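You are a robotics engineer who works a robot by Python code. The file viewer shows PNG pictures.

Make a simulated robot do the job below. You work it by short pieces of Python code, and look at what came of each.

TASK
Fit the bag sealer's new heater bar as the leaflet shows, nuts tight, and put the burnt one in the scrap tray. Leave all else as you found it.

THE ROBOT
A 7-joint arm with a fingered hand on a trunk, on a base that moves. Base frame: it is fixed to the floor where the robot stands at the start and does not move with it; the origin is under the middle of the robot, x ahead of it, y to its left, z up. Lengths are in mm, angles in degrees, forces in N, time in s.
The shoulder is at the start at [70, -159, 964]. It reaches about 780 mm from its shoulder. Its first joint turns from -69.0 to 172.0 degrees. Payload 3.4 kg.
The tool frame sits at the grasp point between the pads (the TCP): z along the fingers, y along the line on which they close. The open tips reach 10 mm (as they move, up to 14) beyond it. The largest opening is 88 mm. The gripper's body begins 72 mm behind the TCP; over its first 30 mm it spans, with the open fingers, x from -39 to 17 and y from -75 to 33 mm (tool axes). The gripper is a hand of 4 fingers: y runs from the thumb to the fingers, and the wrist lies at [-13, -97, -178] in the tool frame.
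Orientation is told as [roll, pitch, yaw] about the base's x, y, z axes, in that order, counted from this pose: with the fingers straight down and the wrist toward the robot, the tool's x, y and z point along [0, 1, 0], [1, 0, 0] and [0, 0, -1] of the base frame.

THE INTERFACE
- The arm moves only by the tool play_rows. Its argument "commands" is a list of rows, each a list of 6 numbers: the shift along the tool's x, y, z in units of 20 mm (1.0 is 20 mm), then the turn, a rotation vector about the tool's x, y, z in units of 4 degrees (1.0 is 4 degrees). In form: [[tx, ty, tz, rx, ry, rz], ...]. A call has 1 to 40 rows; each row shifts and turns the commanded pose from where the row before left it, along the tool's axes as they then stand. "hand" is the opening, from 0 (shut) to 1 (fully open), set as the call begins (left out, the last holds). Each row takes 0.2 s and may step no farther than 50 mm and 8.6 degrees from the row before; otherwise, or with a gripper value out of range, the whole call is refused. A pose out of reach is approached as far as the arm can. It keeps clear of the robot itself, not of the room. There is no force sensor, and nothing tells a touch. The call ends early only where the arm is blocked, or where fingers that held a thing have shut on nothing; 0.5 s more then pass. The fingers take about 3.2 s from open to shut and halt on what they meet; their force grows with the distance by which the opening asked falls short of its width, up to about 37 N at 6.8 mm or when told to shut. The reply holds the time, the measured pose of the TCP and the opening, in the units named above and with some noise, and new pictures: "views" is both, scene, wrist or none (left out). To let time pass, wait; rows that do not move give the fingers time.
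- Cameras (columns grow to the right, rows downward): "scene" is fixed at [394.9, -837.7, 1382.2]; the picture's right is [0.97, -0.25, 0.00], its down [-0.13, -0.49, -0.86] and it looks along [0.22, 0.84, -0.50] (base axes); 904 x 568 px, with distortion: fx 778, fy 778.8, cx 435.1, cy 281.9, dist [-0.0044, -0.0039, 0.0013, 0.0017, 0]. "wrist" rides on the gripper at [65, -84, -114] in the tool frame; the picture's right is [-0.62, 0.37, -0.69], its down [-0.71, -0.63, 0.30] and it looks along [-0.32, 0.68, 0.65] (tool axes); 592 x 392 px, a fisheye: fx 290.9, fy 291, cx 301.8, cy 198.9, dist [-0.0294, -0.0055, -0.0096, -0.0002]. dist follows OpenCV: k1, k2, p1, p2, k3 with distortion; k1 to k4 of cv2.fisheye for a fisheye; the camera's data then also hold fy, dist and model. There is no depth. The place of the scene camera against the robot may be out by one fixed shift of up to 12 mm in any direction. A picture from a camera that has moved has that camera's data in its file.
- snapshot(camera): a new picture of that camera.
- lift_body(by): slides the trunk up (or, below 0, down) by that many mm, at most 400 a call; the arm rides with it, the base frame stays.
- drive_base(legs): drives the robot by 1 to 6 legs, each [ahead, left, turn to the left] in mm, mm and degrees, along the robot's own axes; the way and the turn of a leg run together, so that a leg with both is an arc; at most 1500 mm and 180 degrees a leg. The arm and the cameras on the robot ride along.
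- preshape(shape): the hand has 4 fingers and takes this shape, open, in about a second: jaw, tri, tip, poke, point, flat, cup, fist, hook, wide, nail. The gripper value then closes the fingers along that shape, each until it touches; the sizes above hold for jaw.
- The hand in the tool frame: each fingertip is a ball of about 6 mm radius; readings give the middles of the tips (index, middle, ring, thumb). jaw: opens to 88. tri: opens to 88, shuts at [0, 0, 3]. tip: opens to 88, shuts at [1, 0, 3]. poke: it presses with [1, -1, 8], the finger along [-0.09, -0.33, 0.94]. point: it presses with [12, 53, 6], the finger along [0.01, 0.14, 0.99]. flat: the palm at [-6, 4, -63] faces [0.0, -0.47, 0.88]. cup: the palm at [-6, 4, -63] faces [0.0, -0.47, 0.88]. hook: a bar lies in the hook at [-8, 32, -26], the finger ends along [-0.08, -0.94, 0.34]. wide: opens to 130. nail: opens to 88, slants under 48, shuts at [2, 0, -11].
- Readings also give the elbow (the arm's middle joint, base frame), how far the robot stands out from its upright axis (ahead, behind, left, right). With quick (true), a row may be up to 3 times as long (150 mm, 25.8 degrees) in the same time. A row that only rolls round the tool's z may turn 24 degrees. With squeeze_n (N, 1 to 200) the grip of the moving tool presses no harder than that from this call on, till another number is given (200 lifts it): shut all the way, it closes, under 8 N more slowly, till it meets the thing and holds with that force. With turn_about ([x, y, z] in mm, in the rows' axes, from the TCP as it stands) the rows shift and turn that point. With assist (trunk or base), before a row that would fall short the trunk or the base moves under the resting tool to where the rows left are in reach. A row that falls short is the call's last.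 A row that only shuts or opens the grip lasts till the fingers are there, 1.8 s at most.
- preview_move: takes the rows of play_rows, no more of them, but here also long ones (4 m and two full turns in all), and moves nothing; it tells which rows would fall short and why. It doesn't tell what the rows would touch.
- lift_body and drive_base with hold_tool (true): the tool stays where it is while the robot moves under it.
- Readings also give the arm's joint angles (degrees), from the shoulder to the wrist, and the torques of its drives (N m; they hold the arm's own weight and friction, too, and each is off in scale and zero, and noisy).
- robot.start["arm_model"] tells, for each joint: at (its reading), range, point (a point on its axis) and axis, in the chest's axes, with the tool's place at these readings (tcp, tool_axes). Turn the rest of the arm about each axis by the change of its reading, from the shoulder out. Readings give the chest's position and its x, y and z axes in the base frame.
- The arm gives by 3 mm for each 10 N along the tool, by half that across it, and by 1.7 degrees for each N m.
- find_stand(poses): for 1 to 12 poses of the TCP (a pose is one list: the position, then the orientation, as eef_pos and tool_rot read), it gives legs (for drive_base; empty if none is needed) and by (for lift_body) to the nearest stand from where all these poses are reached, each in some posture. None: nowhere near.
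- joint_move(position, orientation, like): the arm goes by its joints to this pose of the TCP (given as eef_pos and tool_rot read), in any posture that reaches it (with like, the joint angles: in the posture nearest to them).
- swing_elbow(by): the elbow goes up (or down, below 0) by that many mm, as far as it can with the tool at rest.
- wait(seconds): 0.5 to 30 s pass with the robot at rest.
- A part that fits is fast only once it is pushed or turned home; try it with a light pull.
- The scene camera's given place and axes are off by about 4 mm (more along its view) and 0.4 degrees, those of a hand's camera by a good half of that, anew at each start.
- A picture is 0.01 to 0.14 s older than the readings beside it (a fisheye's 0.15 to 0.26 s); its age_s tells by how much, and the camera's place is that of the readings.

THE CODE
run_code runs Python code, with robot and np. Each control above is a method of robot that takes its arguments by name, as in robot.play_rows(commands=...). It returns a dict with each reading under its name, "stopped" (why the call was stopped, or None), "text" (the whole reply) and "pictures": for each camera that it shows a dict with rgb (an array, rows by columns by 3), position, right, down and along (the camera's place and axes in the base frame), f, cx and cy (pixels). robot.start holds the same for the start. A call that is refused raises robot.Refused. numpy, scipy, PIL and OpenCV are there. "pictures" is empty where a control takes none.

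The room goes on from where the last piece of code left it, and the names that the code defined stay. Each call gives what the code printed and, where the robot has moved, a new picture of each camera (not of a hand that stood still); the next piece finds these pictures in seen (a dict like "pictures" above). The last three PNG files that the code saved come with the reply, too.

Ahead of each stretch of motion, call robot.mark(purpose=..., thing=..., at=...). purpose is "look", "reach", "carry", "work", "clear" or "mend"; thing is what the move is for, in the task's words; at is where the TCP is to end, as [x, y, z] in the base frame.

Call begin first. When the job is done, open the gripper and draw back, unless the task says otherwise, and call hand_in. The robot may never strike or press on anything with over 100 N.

Request:
begin()

```text
The code runs in /workdir/runs/start0.
clock: 0.0
eef_pos: [374.5, -402.3, 997.7]
tool_rot: [0.0, 0.0, -0.1]
opening: 87.5
shape: jaw
fingertips: [[4.7, 49.3, 1.6], [-9.0, 50.0, 3.3], [-23.2, 49.5, 0.2], [-1.0, -50.1, 1.4]]
joint angles: [149.9, -12.0, -76.9, 105.4, -110.0, 76.9, 91.5]
joint torques: [5.4, -2.8, -2.6, -4.0, 0.35, 0.15, -0.11]
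elbow: [214.7, -126.3, 1202.3]
trunk travel left (down, up): [-586.0, 254.0]
robot x, y, heading: [3.0, -3.1, 0.2]
stands out: [438.0, 225.0, 222.0, 451.0]
chest position: [1.4, -0.2, 963.0]
chest axes: [[1.0, 0.0, -0.0003], [0.0, 1.0, 0.0012], [0.0003, -0.0012, 1.0]]
at 0 s; pictures: scene, wrist
```

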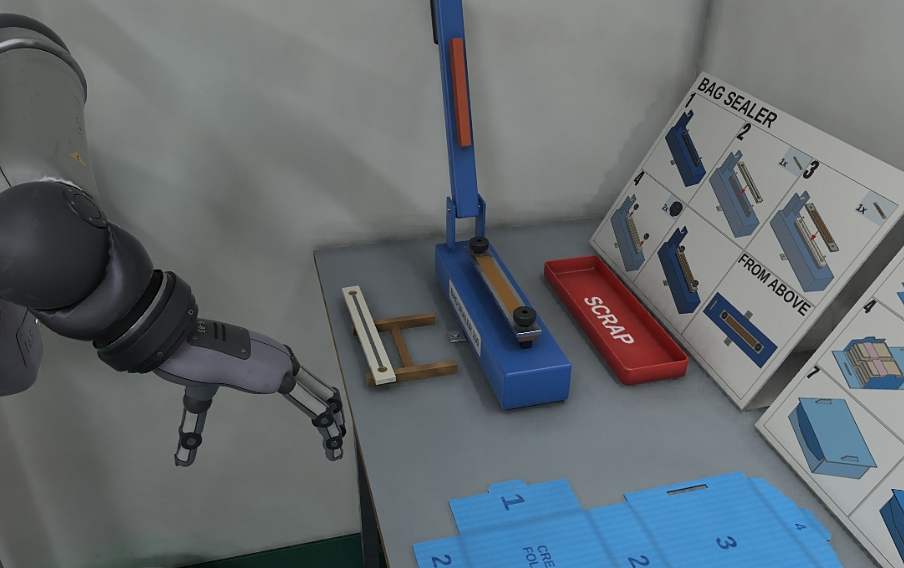

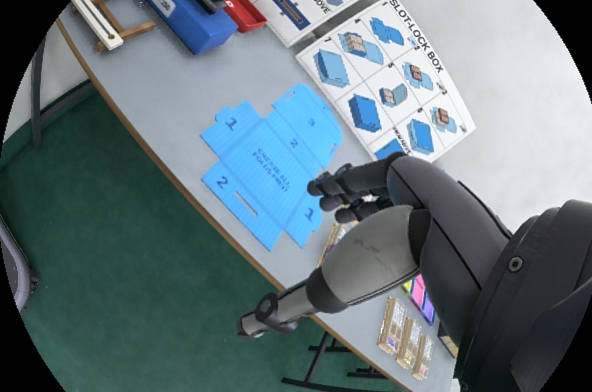

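```python
from PIL import Image
import cv2
s=robot.start
print(s.keys())
print(s['arm_model'])
p=s['pictures']['scene']
print({k:v for k,v in p.items() if k!='rgb'})
print({k:v for k,v in s['pictures']['wrist'].items() if k!='rgb'})
def crop(img,box,sc,name):
    im=Image.fromarray(np.asarray(img).astype(np.uint8)).crop(box)
    im=im.resize((int(im.width*sc),int(im.height*sc)),Image.LANCZOS); im.save(name)
ims=[robot.snapshot(camera='scene')['pictures']['scene']['rgb'].astype(float) for i in range(8)]
avg=np.mean(ims,0)
crop(avg,(580,60,904,420),3.5,'leaf.png')
crop(avg,(320,190,620,430),4,'sealer.png')
```

```text
dict_keys(['stopped', 'text', 'clock', 'eef_pos', 'tool_rot', 'opening', 'shape', 'fingertips', 'joint angles', 'joint torques', 'elbow', 'trunk travel left (down, up)', 'robot x, y, heading', 'stands out', 'chest position', 'chest axes', 'pictures', 'arm_model'])
{'at': [149.94, -12.01, -76.9, 105.37, -110.01, 76.93, 91.54], 'range': [[-66.0, 170.0], [-23.0, 147.0], [-147.0, 147.0], [2.0, 144.0], [-164.0, 164.0], [-115.0, 115.0], [-172.0, 172.0]], 'point': [[69.7, -91.0, 0.4], [69.7, -157.7, 0.5], [110.8, -140.1, 71.5], [215.2, -126.4, 239.0], [245.6, -218.9, 247.6], [276.9, -412.5, 215.0], [310.0, -412.6, 171.1]], 'axis': [[0.0, -1.0, 0.0012], [0.8657, -0.0006, -0.5006], [0.4897, 0.2091, 0.8465], [0.8195, 0.2211, -0.5287], [0.1572, -0.9739, -0.1635], [0.7982, 0.0278, 0.6018], [0.6021, -0.001, -0.7985]], 'slides': [False, False, False, False, False, False, False], 'tcp': [373.8, -400.1, 37.2], 'tool_axes': [[-0.0001, 1.0, -0.0013], [1.0, 0.0001, 0.0003], [0.0003, -0.0013, -1.0]]}
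{'position': array([ 394.9, -837.7, 1382.2]), 'right': array([ 0.9684, -0.2493,  0.    ]), 'down': array([-0.1254, -0.4871, -0.8643]), 'along': array([ 0.2154,  0.837 , -0.503 ]), 'f': 778.0, 'cx': 435.1, 'cy': 281.9, 'fy': 778.8, 'dist': array([-0.0044, -0.0039,  0.0013,  0.0017,  0.    ]), 'model': 'radial', 'age_s': 0.08}
{'position': array([ 290.8, -337.9, 1113.9]), 'right': array([ 0.3683, -0.6203,  0.6926]), 'down': array([-0.6304, -0.7141, -0.3043]), 'along': array([ 0.6833, -0.3245, -0.6541]), 'f': 290.9, 'cx': 301.8, 'cy': 198.9, 'fy': 291.0, 'dist': array([-0.0294, -0.0055, -0.0096, -0.0002]), 'model': 'fisheye', 'age_s': 0.218}
at 0 s; pictures: leaf.png, sealer.png
```

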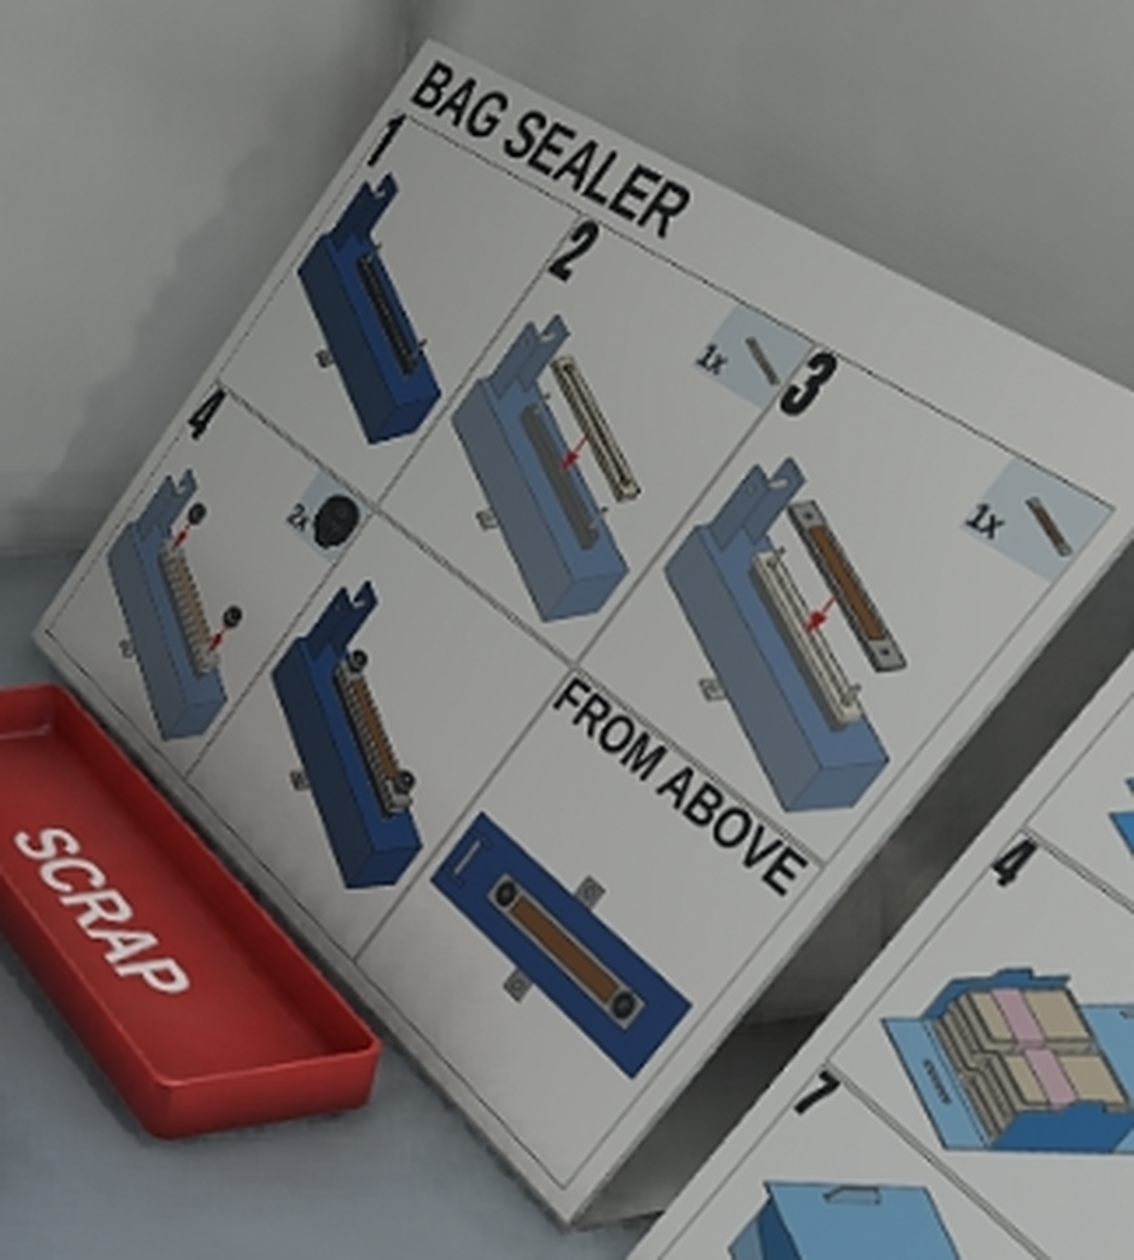

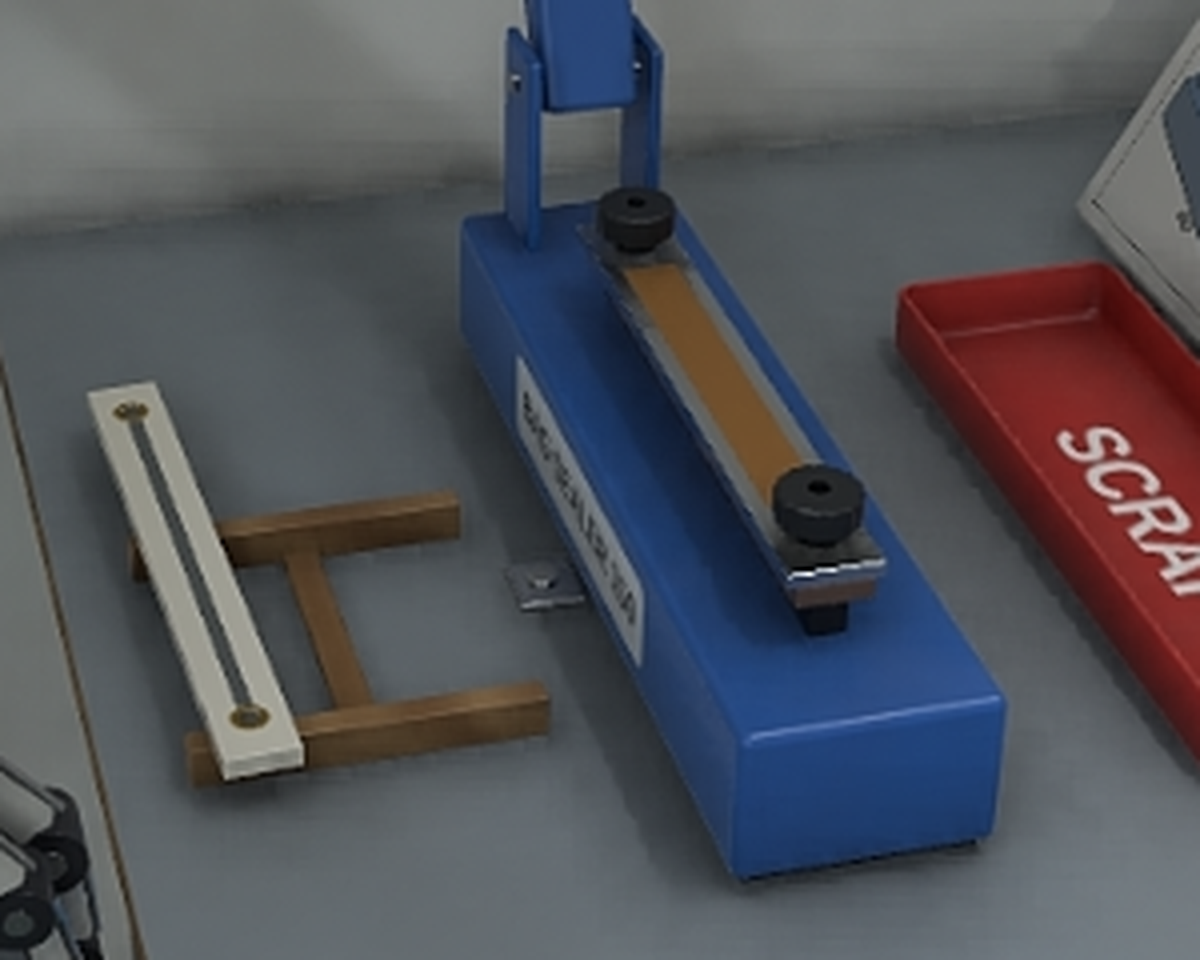

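```python
def avgshot(cam,n=8):
    ps=[robot.snapshot(camera=cam)['pictures'][cam] for i in range(n)]
    p=dict(ps[-1]); p['rgb']=np.mean([q['rgb'].astype(float) for q in ps],0)
    for k in ['position','right','down','along']:
        p[k]=np.mean([q[k] for q in ps],0)
    return p
S0=avgshot('scene',12); W0=avgshot('wrist',8)
src=np.float32([[702,71],[912,175],[742,409],[589,241]])
dst=np.float32([[0,0],[1400,0],[1400,1100],[0,1100]])
H=cv2.getPerspectiveTransform(src,dst)
o=cv2.warpPerspective(S0['rgb'].astype(np.float32),H,(1400,1100),flags=cv2.INTER_LANCZOS4)
Image.fromarray(np.clip(o*1.5,0,255).astype(np.uint8)).save('leaf.png')
crop(W0['rgb'],(40,0,360,130),4,'w.png')
crop(np.clip(S0['rgb']*1.5,0,255),(455,225,555,360),9,'nuts.png')
```

```text
at 0 s; pictures: leaf.png, w.png, nuts.png
```

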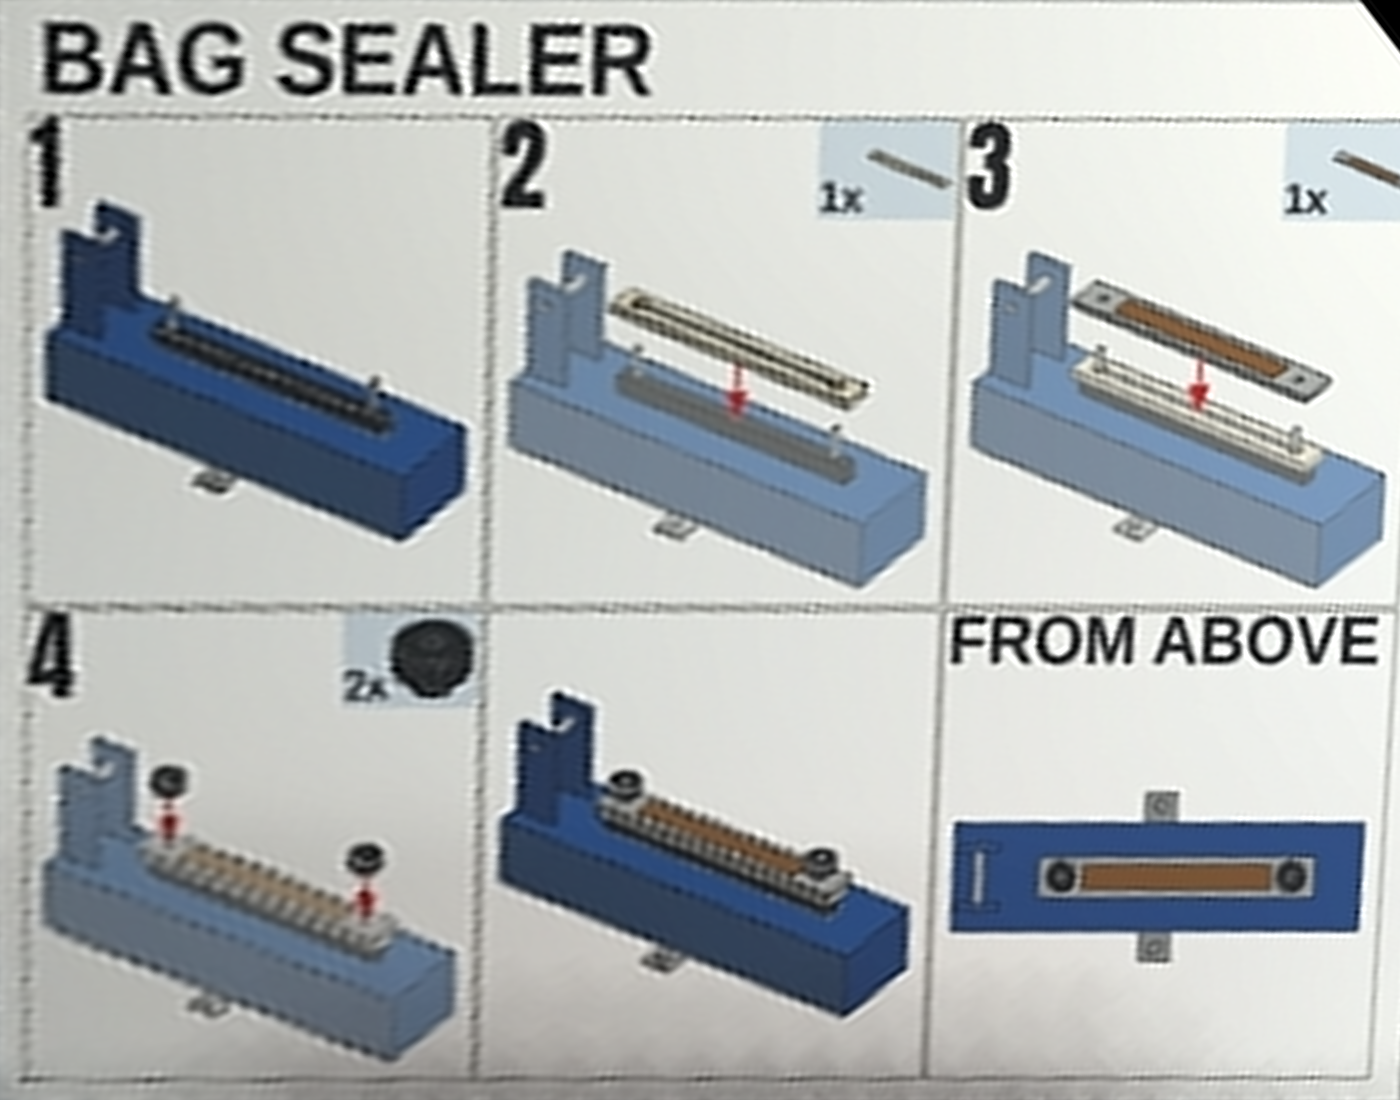

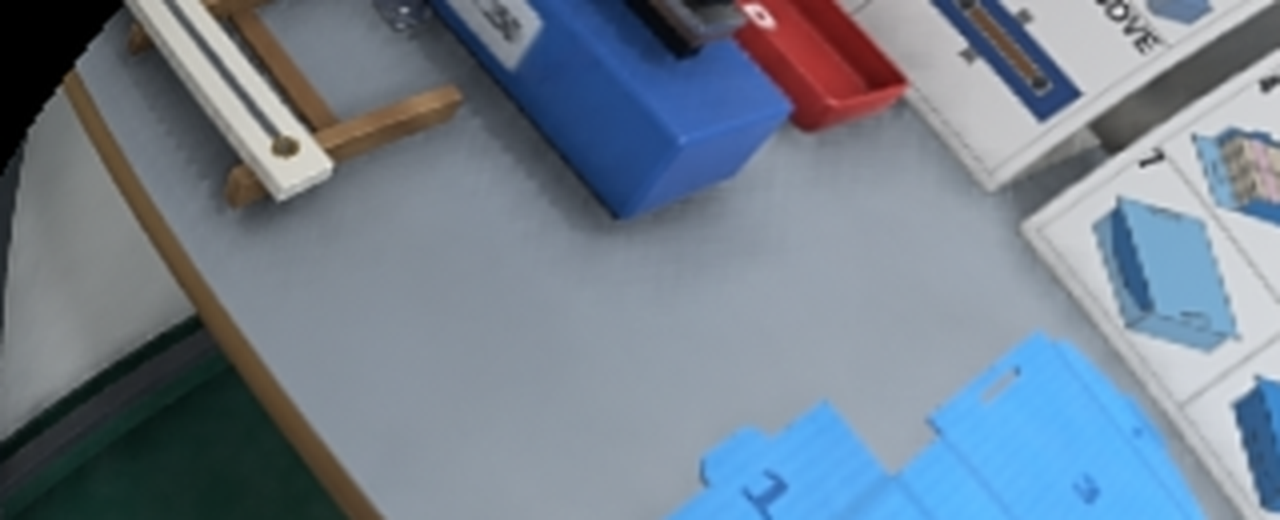

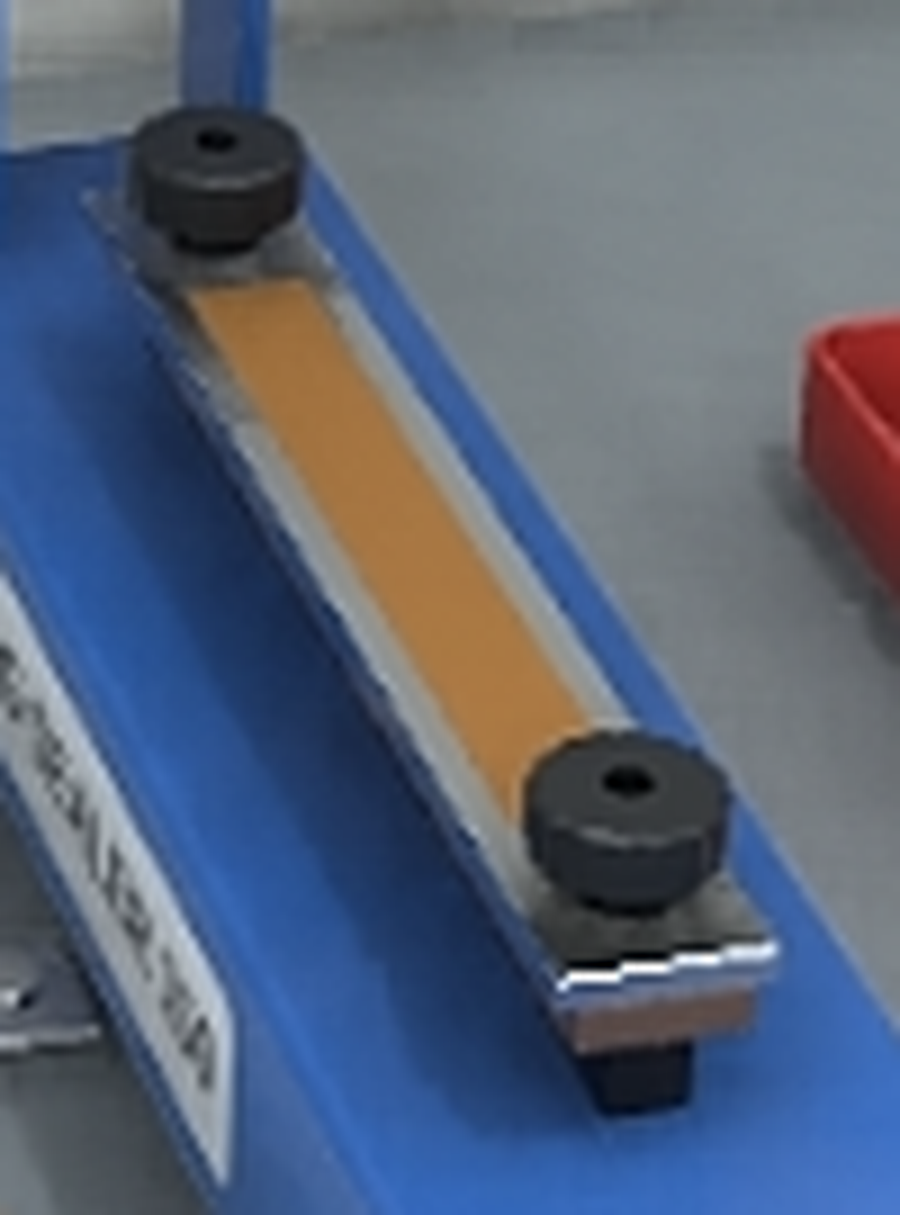

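```python
from scipy.spatial.transform import Rotation as Rot
from scipy.optimize import least_squares
np.set_printoptions(precision=2,suppress=True,linewidth=160)
def KK(p): return np.array([[p['f'],0,p['cx']],[0,p['fy'],p['cy']],[0,0,1.]])
def RC(p):
    M=np.array([p['right'],p['down'],p['along']]).T
    u,_,vt=np.linalg.svd(M); return u@vt
def ray(p,uv):
    a=np.array([[uv]],float)
    if p['model']=='fisheye': n=cv2.fisheye.undistortPoints(a,KK(p),np.array(p['dist']))[0,0]
    else: n=cv2.undistortPoints(a,KK(p),np.array(p['dist']))[0,0]
    d=RC(p)@np.array([n[0],n[1],1.]); return np.array(p['position'],float),d/np.linalg.norm(d)
def proj(p,X):
    X=np.atleast_2d(np.array(X,float)); c=(X-p['position'])@RC(p)
    if p['model']=='fisheye':
        r=np.hypot(c[:,0],c[:,1]); th=np.arctan2(r,c[:,2]); k=p['dist']
        td=th*(1+k[0]*th**2+k[1]*th**4+k[2]*th**6+k[3]*th**8)
        return np.c_[p['cx']+p['f']*td*c[:,0]/r,p['cy']+p['fy']*td*c[:,1]/r]
    return cv2.projectPoints(c,np.zeros(3),np.zeros(3),KK(p),np.array(p['dist']))[0][:,0]
def onz(p,uv,z):
    o,d=ray(p,uv); return o+d*(z-o[2])/d[2]
def tri(obs):
    A=np.zeros((3,3));b=np.zeros(3);rs=[ray(p,uv) for p,uv in obs]
    for o,d in rs:
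        M=np.eye(3)-np.outer(d,d);A+=M;b+=M@o
    X=np.linalg.solve(A,b)
    return X,[round(float(np.linalg.norm(np.cross(X-o,d))),2) for o,d in rs]
def cs(x,y): return (320+x/4-.5,190+y/4-.5)
def cw(x,y): return (40+x/4-.5,y/4-.5)
pts={'newhole':(cs(250,716),cw(286,146)),'newc1':(cs(224,765),cw(279,191)),'newc2':(cs(302,752),cw(332,163)),'sealtopL':(cs(742,742),cw(681,141)),'sealtopR':(cs(1003,697),cw(790,104)),'sealbot':(cs(738,880),cw(620,219)),
'rack':(cs(550,697),cw(462,95)),'leaf':((742,409),cw(990,191)),'leaf2':((755,425),cw(1021,228)),'card':((567,479),cw(826,400)),'card2':((741,472),cw(1039,330))}
for k,(a,b) in pts.items(): print(k,*tri([(S0,a),(W0,b)]))
```

```text
newhole [ 515.31 -116.34  837.11] [4.36, 4.36]
newc1 [ 504.4  -132.27  833.6 ] [4.13, 4.13]
newc2 [ 527.85 -131.2   833.82] [3.38, 3.38]
sealtopL [ 637.37 -197.28  863.99] [4.22, 4.22]
sealtopR [ 714.85 -195.26  862.81] [4.81, 4.81]
sealbot [ 638.44 -196.69  815.69] [3.94, 3.94]
rack [ 606.75 -114.92  825.85] [4.59, 4.59]
leaf [ 898.87 -261.53  813.42] [5.01, 5.01]
leaf2 [ 895.71 -290.3   814.71] [5.0, 5.0]
card [ 667.34 -309.19  810.03] [3.74, 3.74]
card2 [ 844.65 -343.79  808.63] [4.26, 4.26]
at 0 s; pictures: none, as the robot has not moved
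```

```python
R0=np.array([[0,1,0],[1,0,0],[0,0,-1.]]).T
def Rof(rpy): return Rot.from_euler('xyz',rpy,degrees=True).as_matrix()@R0
def rpyof(R): return Rot.from_matrix(R@R0.T).as_euler('xyz',degrees=True)
def cn(x,y): return (455+x/9-.5,225+y/9-.5)
for z in (890,900,910):
    print(z,onz(S0,cn(627,779),z),onz(S0,cn(216,139),z), np.linalg.norm(onz(S0,cn(524,795),z)-onz(S0,cn(729,780),z)))
print('sealer',[onz(S0,cs(*u),863) for u in [(742,742),(1003,697),(463,220),(670,200)]])
print('newholes',[onz(S0,cs(*u),835) for u in [(250,716),(130,411)]])
print('newcorn',[onz(S0,cs(*u),835) for u in [(224,765),(302,752),(88,394),(155,383)]])
print('rack',[onz(S0,cs(*u),826) for u in [(188,745),(550,697),(128,545),(460,500)]])
print('bed',[onz(S0,cn(*u),863) for u in [(598,1115),(690,1104)]])
print('tray',[onz(S0,u,830) for u in [(545,262),(596,256),(688,359),(625,370)]])
def draw(p,box,sc,name,P3=[],gain=1.3,lines=[]):
    im=np.clip(p['rgb']*gain,0,255).astype(np.uint8)
    im=np.array(Image.fromarray(im).crop(box).resize((int((box[2]-box[0])*sc),int((box[3]-box[1])*sc)),Image.BICUBIC))
    f=lambda u:(int(round((u[0]+.5-box[0])*sc)),int(round((u[1]+.5-box[1])*sc)))
    if len(P3):
        for u in proj(p,P3): cv2.circle(im,f(u),3,(255,0,0),-1)
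    for L in lines:
        us=[f(u) for u in proj(p,L)]
        for a,b in zip(us[:-1],us[1:]): cv2.line(im,a,b,(0,255,0),1,cv2.LINE_AA)
    Image.fromarray(im).save(name)
def tipsW(r): return np.array(r['eef_pos'])+np.array(r['fingertips'])@Rof(r['tool_rot']).T
draw(S0,(150,340,370,490),5,'a.png',tipsW(s),1.6)
draw(W0,(220,140,440,360),4,'b.png',tipsW(s))
```

```text
890 [ 690.54 -111.09  890.  ] [692.75  78.22 890.  ] 27.44908067372949
900 [ 684.54 -125.85  900.  ] [686.7   59.61 900.  ] 26.891399229728567
910 [ 678.53 -140.61  910.  ] [680.65  41.   910.  ] 26.333717785727433
sealer [array([ 641.03, -189.86,  863.  ]), array([ 718.74, -188.3 ,  863.  ]), array([644.27, 130.27, 863.  ]), array([721.56, 126.72, 863.  ])]
newholes [array([ 518.55, -107.1 ,  835.  ]), array([512.19,  74.02, 835.  ])]
newcorn [array([ 506.81, -128.28,  835.  ]), array([ 529.76, -127.86,  835.  ]), array([499.96,  88.93, 835.  ]), array([523.62,  90.56, 835.  ])]
rack [array([ 500.16, -104.52,  826.  ]), array([ 609.87, -108.17,  826.  ]), array([500.02,   5.58, 826.  ]), array([610.96,   4.92, 826.  ])]
bed [array([ 675.34, -146.33,  863.  ]), array([ 687.65, -146.95,  863.  ])]
tray [array([802.96,  97.31, 830.  ]), array([883.67,  95.85, 830.  ]), array([ 880.51, -173.24,  830.  ]), array([ 797.  , -174.61,  830.  ])]
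at 0 s; pictures: a.png, b.png
```

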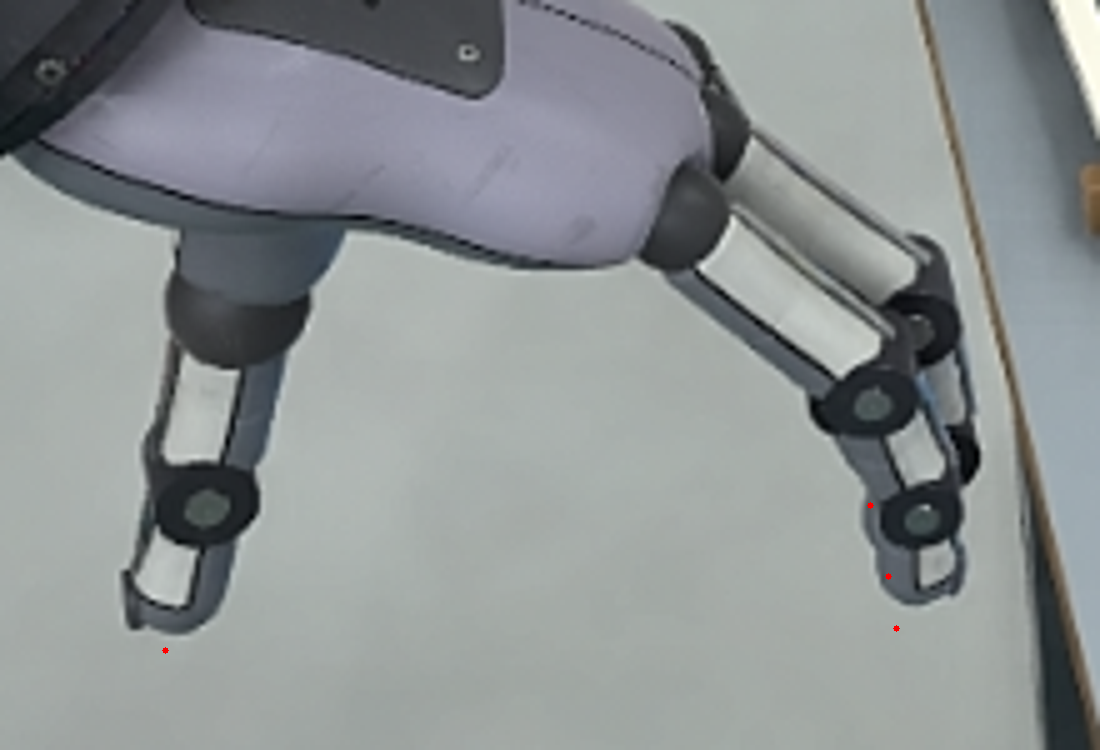

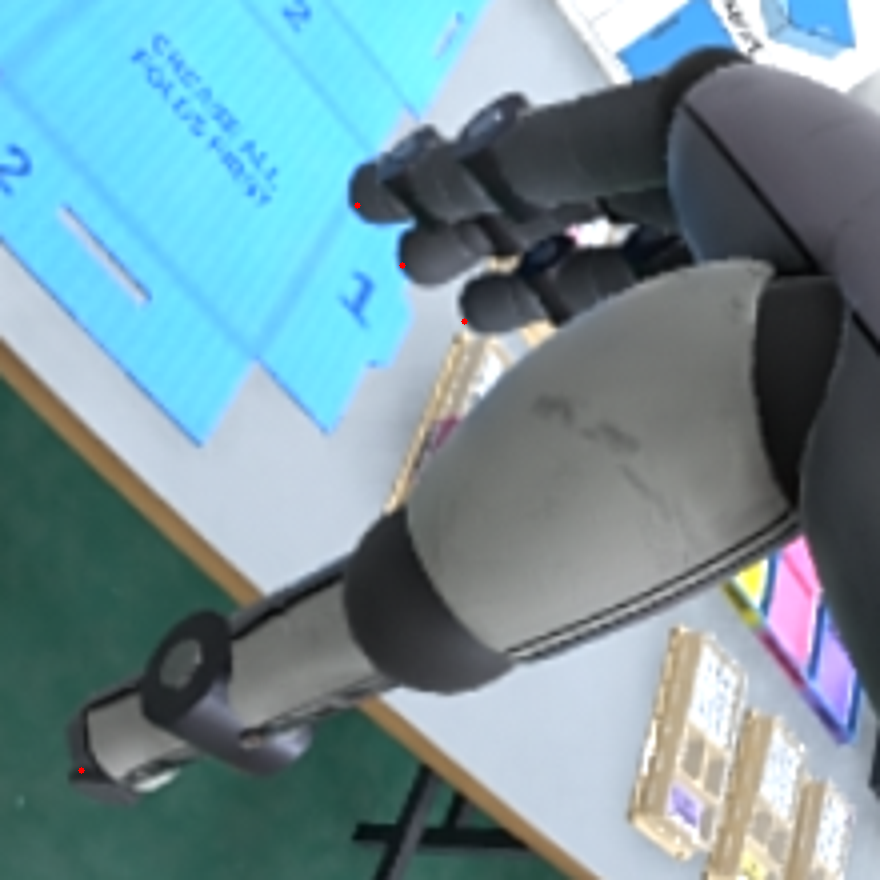

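```python
print('table',[onz(S0,u,810) for u in [(315,251),(590,220),(387,567)]])
print('floor',[onz(S0,u,0) for u in [(200,562),(358,535)]])
print('floorW',[onz(W0,u,0) for u in [(10,130),(50,100),(85,82),(38,148),(283,381),(310,347)]])
def onx(p,uv,x):
    o,d=ray(p,uv); return o+d*(x-o[0])/d[0]
print('arm',[onx(S0,u,680) for u in [(467,216),(464,147),(458,38),(450,0)]])
am=s['arm_model']; AT=np.array(am['at']); AP=np.array(am['point']); AX=np.array(am['axis']); AX/=np.linalg.norm(AX,axis=1)[:,None]; RG=np.array(am['range'])
TA=np.array(am['tool_axes']).T; TP=np.array(am['tcp'])
def rod(a,t):
    K=np.array([[0,-a[2],a[1]],[a[2],0,-a[0]],[-a[1],a[0],0]]); return np.eye(3)+np.sin(t)*K+(1-np.cos(t))*K@K
def fk(q):
    R=np.eye(3);t=np.zeros(3);P=[];A=[]
    for i in range(7):
        P.append(R@AP[i]+t);A.append(R@AX[i])
        Ri=rod(AX[i],np.radians(q[i]-AT[i])); t=t+R@(AP[i]-Ri@AP[i]); R=R@Ri
    return R@TP+t,R@TA,np.array(P),np.array(A)
def ik(p,R,q,n=60):
    q=np.array(q,float); mid=RG.mean(1); half=(RG[:,1]-RG[:,0])/2
    for it in range(n):
        x,Rx,P,A=fk(q)
        e=np.r_[(p-x)/200,Rot.from_matrix(R@Rx.T).as_rotvec()]
        J=np.vstack([np.cross(A,x-P).T/200,A.T])
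        Ji=J.T@np.linalg.inv(J@J.T+1e-3*np.eye(6))
        g=-((q-mid)/half)**7*0.1*(it<n-15)
        dq=Ji@e+(np.eye(7)-Ji@J)@g
        q=np.clip(q+np.degrees(np.clip(dq,-.2,.2)),RG[:,0]+2,RG[:,1]-2)
    x,Rx,P,A=fk(q)
    return q,np.linalg.norm(p-x)+200*np.linalg.norm(Rot.from_matrix(R@Rx.T).as_rotvec()),P
import time
t0=time.time()
for bx,by,bz in [(170,0,963),(170,100,963),(170,200,963),(200,120,1060),(200,120,1160),(170,200,1100),(170,50,1100)]:
    out=[]
    for nut in [(679,-135,900),(679,45,900),(838,-40,830),(515,-20,832)]:
        p=np.array(nut)-[bx,by,bz]
        q=AT.copy()
        for a in np.linspace(0,1,6): q,e,P=ik(TP+(p-TP)*a,Rof([0,0,30*a]),q,25)
        rng=[]
        for sg in (-1,1):
            qq=q.copy(); y=30
            while abs(y-30)<200:
                q2,e,P=ik(p,Rof([0,0,y+sg*10]),qq,25)
                if e>2: break
                y+=sg*10;qq=q2
            rng.append(y)
        out.append(rng)
    print(bx,by,bz,out)
print(time.time()-t0)
```

```text
table [array([481.31, 254.93, 810.  ]), array([945.8 , 250.84, 810.  ]), array([ 471.36, -366.75,  810.  ])]
floor [array([185.93, 414.21,   0.  ]), array([533.4, 403. ,   0. ])]
floorW [array([452.89, 375.12,   0.  ]), array([695.14, 360.15,   0.  ]), array([893.02, 335.05,   0.  ]), array([532.9 , 196.93,   0.  ]), array([  518.81, -1299.36,     0.  ]), array([  761.03, -1372.1 ,     0.  ])]
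arm [array([680.  ,  93.52, 921.06]), array([ 680.  ,  114.52, 1013.52]), array([ 680.  ,  151.57, 1148.72]), array([ 680.  ,  192.29, 1188.73])]
170 0 963 [[0, 140], [30, 150], [20, 60], [30, 30]]
170 100 963 [[-20, 130], [10, 150], [0, 60], [30, 30]]
170 200 963 [[-30, 100], [-10, 140], [-20, 50], [30, 170]]
200 120 1060 [[-170, 190], [-10, 180], [-10, 80], [30, 30]]
200 120 1160 [[-40, 200], [0, 180], [-80, 70], [30, 190]]
170 200 1100 [[-170, 130], [-20, 190], [-20, 40], [30, 190]]
170 50 1100 [[-30, 190], [20, 170], [10, 60], [30, 30]]
5.268966913223267
at 0 s; pictures: none, as the robot has not moved
```

```python
poses=[[679,-135,900,0,0,y] for y in (0,80,165)]+[[679,45,900,0,0,y] for y in (0,80,165)]+[[838,-40,830,0,0,0],[515,-20,832,0,0,0],[515,-20,930,0,0,0]]
print(robot.find_stand(poses=poses)['text'])
for bx,by,bz in [(150,100,1100),(150,120,1150),(180,120,1150),(180,130,1200),(150,130,1200),(130,130,1100)]:
    print(bx,by,bz)
    for nut,yaws in [((679,-135,900),range(0,181,20)),((679,45,900),range(0,181,20)),((838,-40,830),[0]),((515,-20,832),[0]),((515,-20,900),[0])]:
        p=np.array(nut)-[bx,by,bz]
        q=AT.copy()
        for a in np.linspace(0,1,8): q,e,P=ik(TP+(p-TP)*a,Rof([0,0,0]),q,40)
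        for y in yaws:
            q,e,P=ik(p,Rof([0,0,y]),q,40)
            if y in (0,160,180) or e>1: print('   ',nut,y,q.round(0),round(e,1),(P[3]+[bx,by,bz]).round(0))
```

```text
legs: [[225.0, -150.0, 0.0], [0.0, 0.0, 30.0]]
by: 0.0
150 100 1100
    (679, -135, 900) 0 [143.   2. -15. 110. -74.  15.  67.] 0.0 [ 411.  -76. 1306.]
    (679, -135, 900) 160 [ 100.   -2.  -43.   34. -136.  113.   -2.] 0.0 [ 499.  -68. 1130.]
    (679, -135, 900) 180 [  99.   -8.  -52.   37. -139.  111.  -22.] 0.0 [ 499.  -39. 1128.]
    (679, 45, 900) 0 [ 137.   13.   27.  110. -107.  -30.  101.] 0.0 [ 427. -108. 1284.]
    (679, 45, 900) 160 [ 105.  -16.  -21.   37. -141.  106.   20.] 0.0 [ 489.    8. 1146.]
    (679, 45, 900) 180 [ 100.  -20.  -30.   29. -143.  113.    4.] 0.5 [ 488.   22. 1125.]
    (838, -40, 830) 0 [ 105.  -16.  -29.   57. -114.   24.  142.] 0.0 [ 490.    6. 1148.]
    (515, -20, 832) 0 [142.   1.   7. 142.  10.  42.  -7.] 57.5 [ 414.  -58. 1304.]
    (515, -20, 900) 0 [165.  -7.   6. 142.   1.  24.   8.] 112.7 [ 319.  -20. 1361.]
150 120 1150
    (679, -135, 900) 0 [133.   3. -18. 107. -60.  21.  53.] 0.0 [ 442.  -61. 1321.]
    (679, -135, 900) 160 [  91.    3.  -48.   23. -131.  112.   -1.] 0.0 [ 498.  -75. 1134.]
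    (679, -135, 900) 180 [  91.   -4.  -57.   30. -133.  110.  -22.] 0.0 [ 501.  -40. 1139.]
    (679, 45, 900) 0 [137. -17.   2. 110.  -7.  11.  25.] 0.0 [ 424.   46. 1325.]
    (679, 45, 900) 160 [  90.   10.   65.   35.  -44. -104. -138.] 0.0 [ 500.  -60. 1139.]
    (679, 45, 900) 180 [  90.    3.   59.   28.  -48. -110. -157.] 0.0 [ 500.  -25. 1135.]
    (838, -40, 830) 0 [  97.  -12.  -31.   51. -109.   22.  137.] 0.0 [ 497.    8. 1159.]
    (515, -20, 832) 0 [128.   4.   2. 141.   3.  50.  -6.] 0.0 [ 457.  -54. 1300.]
    (515, -20, 900) 0 [148.  -1.   1. 142.   1.  37.   0.] 81.7 [ 391.  -32. 1374.]
180 120 1150
    (679, -135, 900) 0 [135.   2. -20. 115. -53.  25.  45.] 0.0 [ 465.  -56. 1331.]
    (679, -135, 900) 160 [ 100.   -5.  -45.   50. -136.  102.  -11.] 0.0 [ 529.  -31. 1180.]
    (679, -135, 900) 180 [  99.  -12.  -52.   53. -139.  100.  -29.] 0.0 [ 527.    0. 1175.]
    (679, 45, 900) 0 [140. -15.   5. 117.   6.  15.  10.] 0.0 [ 445.   38. 1338.]
    (679, 45, 900) 160 [  94.   19.   63.   55.  -43.  -96. -131.] 0.0 [ 523. -104. 1159.]
    (679, 45, 900) 180 [  95.   13.   60.   52.  -47. -102. -148.] 0.0 [ 528.  -76. 1162.]
    (838, -40, 830) 0 [ 106.   -8.  -15.   66. -106.   12.  119.] 0.0 [ 525.   -6. 1201.]
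    (515, -20, 832) 0 [127.   5.   3. 142.   3.  57.  -7.] 56.5 [ 490.  -61. 1295.]
    (515, -20, 900) 0 [153.   0.   2. 142.   2.  41.  -2.] 173.5 [ 404.  -39. 1386.]
180 130 1200
    (679, -135, 900) 0 [126.   4. -20. 110. -45.  29.  38.] 0.0 [ 491.  -55. 1341.]
    (679, -135, 900) 160 [  92.   -3.  -48.   42. -131.  101.  -10.] 0.0 [ 530.  -36. 1189.]
    (679, -135, 900) 180 [  90.  -10.  -55.   46. -134.   98.  -28.] 0.0 [ 529.   -4. 1185.]
    (679, 45, 900) 0 [129.  -9.   6. 114.  14.  22.  -4.] 0.0 [ 481.   20. 1353.]
    (679, 45, 900) 160 [  88.   18.   64.   51.  -46.  -94. -135.] 0.0 [ 523.  -90. 1179.]
    (679, 45, 900) 180 [  88.   12.   61.   47.  -51. -100. -151.] 0.0 [ 528.  -62. 1179.]
    (838, -40, 830) 0 [ 96.  14.  20.  58. -79. -10.  57.] 0.0 [ 525.  -86. 1204.]
    (515, -20, 832) 0 [114.   7.   1. 139.  -1.  62.  -7.] 0.0 [ 516.  -61. 1285.]
    (515, -20, 900) 0 [133.   4.  -1. 142.  -0.  54.  -4.] 89.0 [ 473.  -48. 1370.]
150 130 1200
    (679, -135, 900) 0 [124.   4. -19. 103. -50.  25.  45.] 0.0 [ 466.  -57. 1332.]
    (679, -135, 900) 140 [  84.   11.  -43.   16. -123.  107.   18.] 3.9 [ 487.  -98. 1149.]
    (679, -135, 900) 160 [  78.   13.  -53.    7. -121.  113.    7.] 59.5 [ 477. -113. 1128.]
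    (679, -135, 900) 180 [  81.    3.  -64.   15. -123.  110.  -17.] 2.9 [ 493.  -66. 1145.]
    (679, 45, 900) 0 [127. -13.   2. 107.   7.  17.   6.] 0.0 [ 454.   35. 1342.]
    (679, 45, 900) 160 [  83.    7.   64.   26.  -46. -103. -144.] 0.0 [ 497.  -34. 1155.]
    (679, 45, 900) 180 [  81.   -4.   59.   11.  -53. -111. -166.] 1.1 [ 491.   14. 1141.]
    (838, -40, 830) 0 [  86.  -10.  -37.   40. -105.   22.  138.] 0.0 [ 496.    4. 1159.]
    (515, -20, 832) 0 [116.   6.   1. 134.  -0.  56.  -6.] 0.0 [ 483.  -55. 1295.]
    (515, -20, 900) 0 [133.   3.  -0. 142.  -0.  48.  -3.] 19.3 [ 443.  -41. 1371.]
130 130 1100
    (679, -135, 900) 0 [138.   2. -20. 103. -87.  19.  81.] 0.0 [ 406.  -48. 1291.]
    (679, -135, 900) 140 [  87.   18.  -39.    4. -124.  113.   29.] 73.8 [ 458. -132. 1065.]
    (679, -135, 900) 160 [  87.   18.  -43.    4. -129.  113.   12.] 110.6 [ 459. -132. 1066.]
    (679, -135, 900) 180 [  88.    8.  -58.    5. -130.  113.  -13.] 61.5 [ 472.  -91. 1075.]
    (679, 45, 900) 0 [ 138.   12.   20.  107. -103.  -22.   97.] 0.0 [ 405.  -75. 1286.]
    (679, 45, 900) 160 [  95.   -9.  -30.   17. -134.  113.   23.] 13.8 [ 479.    4. 1101.]
    (679, 45, 900) 180 [  96.  -16.  -43.   15. -134.  113.    2.] 58.0 [ 475.   29. 1108.]
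    (838, -40, 830) 0 [  98.  -13.  -41.   45. -110.   31.  145.] 0.0 [ 477.   16. 1116.]
    (515, -20, 832) 0 [142.  -0.  -1. 142.  -2.  38.   2.] 10.9 [ 395.  -26. 1303.]
    (515, -20, 900) 0 [161.  -7.  -3. 142. -16.  24.  19.] 57.5 [ 318.    5. 1353.]
at 0 s; pictures: scene, wrist
```

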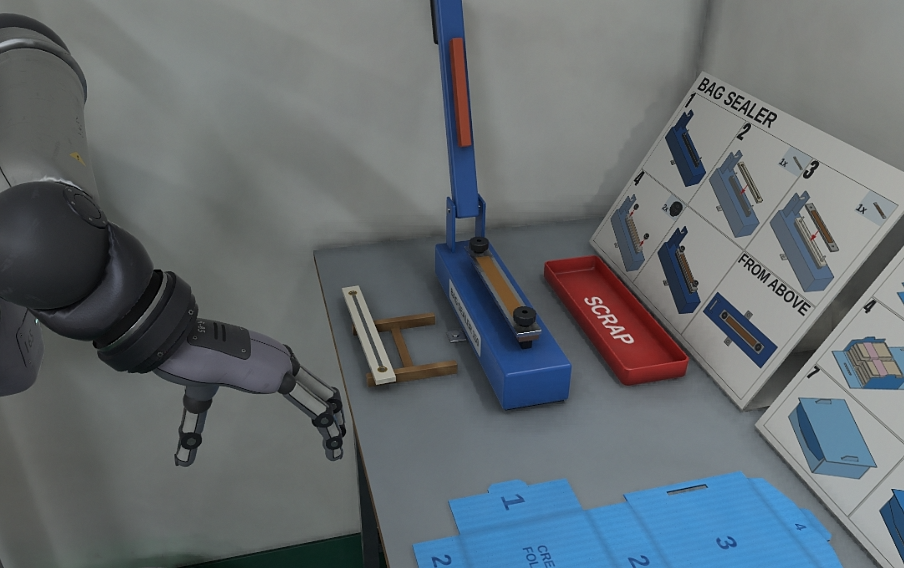

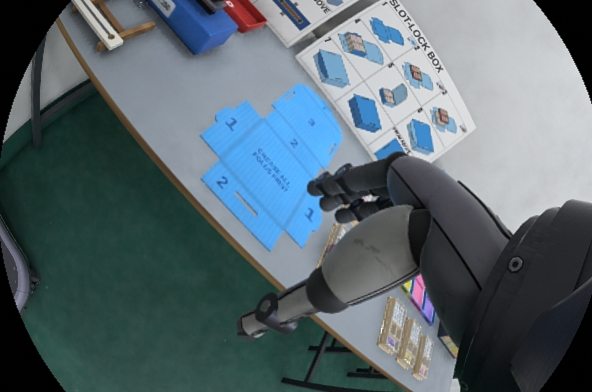

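```python
rs=[robot.snapshot(camera='wrist') for i in range(6)]
for r in rs: print(r.get('eef_pos'),r.get('tool_rot'),r['pictures']['wrist']['position'],r['pictures']['wrist']['along']*100,r.get('opening'))
robot.mark(purpose='reach',thing='near thumb nut of the bag sealer',at=[540,-322,998])
r=robot.drive_base(legs=[[165,80,0]]); print(r['text'])
```

```text
None None [ 290.8 -337.9 1113.9] [ 68.33 -32.45 -65.41] None
None None [ 290.8 -337.9 1113.9] [ 68.33 -32.45 -65.41] None
None None [ 290.8 -337.9 1113.9] [ 68.33 -32.45 -65.41] None
None None [ 290.8 -337.9 1113.9] [ 68.33 -32.45 -65.41] None
None None [ 290.8 -337.9 1113.9] [ 68.33 -32.45 -65.41] None
None None [ 290.8 -337.9 1113.9] [ 68.33 -32.45 -65.41] None
clock: 4.7
eef_pos: [448.2, -368.2, 999.4]
tool_rot: [0.1, 0.0, -0.2]
opening: 87.7
shape: jaw
fingertips: [[4.7, 49.3, 1.6], [-9.0, 50.0, 3.3], [-23.2, 49.5, 0.2], [-1.0, -50.1, 1.4]]
joint angles: [150.0, -12.0, -76.9, 105.4, -110.1, 77.0, 91.6]
joint torques: [5.75, -2.91, -2.4, -4.02, 0.4, 0.15, -0.1]
elbow: [290.3, -90.5, 1201.3]
trunk travel left (down, up): [-586.0, 254.0]
robot x, y, heading: [74.3, 32.9, -0.2]
stands out: [438.0, 249.0, 257.0, 452.0]
chest position: [74.7, 34.0, 963.9]
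chest axes: [[1.0, -0.0032, -0.0003], [0.0032, 1.0, 0.0012], [0.0003, -0.0012, 1.0]]
stopped in leg 1: the robot was blocked (the scanner: something stands in the base's way); the commanded pose is now the measured one
at 5 s; pictures: scene, wrist
```

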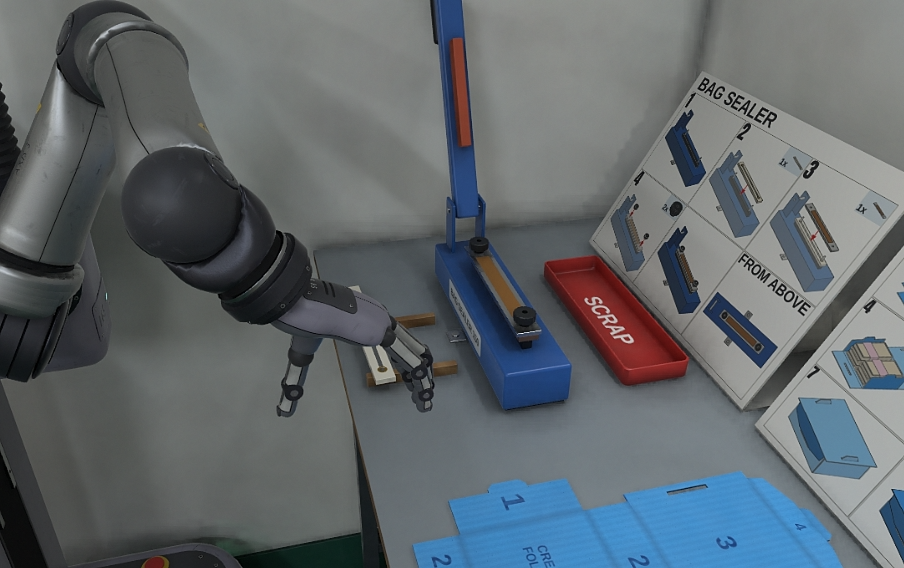

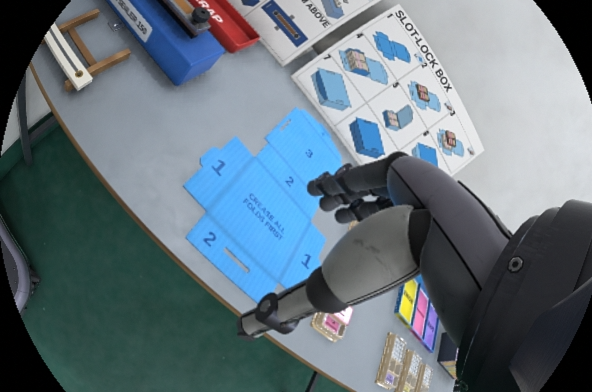

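```python
S1=avgshot('scene',8); W1=avgshot('wrist',8); r1=r
def ony(p,uv,y):
    o,d=ray(p,uv); return o+d*(y-o[1])/d[1]
print([ony(S1,u,255) for u in [(200,543),(130,553)]])
for z in (200,250,300):
    print(z,onz(S1,(246,566),z),[onz(W1,u,z) for u in [(3,222),(25,258),(37,280),(22,310)]])
for z in (0,200,400,600): print('leg',z,[onz(W1,u,z) for u in [(28,163),(22,120),(22,85)]],[onz(W0,u,z) for u in [(38,147),(36,100),(38,55)]],onz(S1,(370,560),z))
draw(W1,(0,40,200,340),4,'a.png',gain=2.2)
draw(S1,(0,380,450,568),3,'b.png',gain=2.2)
draw(W0,(0,20,200,340),4,'c.png',gain=2.2)
```

```text
[array([219.92, 255.  , 225.71]), array([ 96.18, 255.  , 234.15])]
200 [299.23 202.45 200.  ] [array([309.26,  44.14, 200.  ]), array([306.43, -93.89, 200.  ]), array([ 292.35, -166.26,  200.  ]), array([ 172.47, -175.94,  200.  ])]
250 [303.28 158.46 250.  ] [array([312.31,  25.1 , 250.  ]), array([ 309.63, -105.38,  250.  ]), array([ 296.32, -173.78,  250.  ]), array([ 183.01, -182.93,  250.  ])]
300 [307.32 114.47 300.  ] [array([315.35,   6.07, 300.  ]), array([ 312.83, -116.86,  300.  ]), array([ 300.29, -181.3 ,  300.  ]), array([ 193.54, -189.92,  300.  ])]
leg 0 [array([535.02, 213.63,   0.  ]), array([604.39, 407.8 ,   0.  ]), array([677.5, 589.8,   0. ])] [array([535.2 , 200.68,   0.  ]), array([634.42, 411.38,   0.  ]), array([747.7, 672.6,   0. ])] [547.22 327.48   0.  ]
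leg 200 [array([504.46, 120.72, 200.  ]), array([561.38, 280.02, 200.  ]), array([621.36, 429.33, 200.  ])] [array([491.32, 103.98, 200.  ]), array([572.72, 276.85, 200.  ]), array([665.66, 491.16, 200.  ])] [525.18 158.88 200.  ]
leg 400 [array([473.91,  27.81, 400.  ]), array([518.37, 152.23, 400.  ]), array([565.22, 268.86, 400.  ])] [array([447.44,   7.28, 400.  ]), array([511.03, 142.32, 400.  ]), array([583.63, 309.73, 400.  ])] [503.14  -9.72 400.  ]
leg 600 [array([443.36, -65.1 , 600.  ]), array([475.35,  24.45, 600.  ]), array([509.07, 108.39, 600.  ])] [array([403.56, -89.42, 600.  ]), array([449.33,   7.78, 600.  ]), array([501.59, 128.29, 600.  ])] [ 481.1  -178.31  600.  ]
at 5 s; pictures: a.png, b.png, c.png
```

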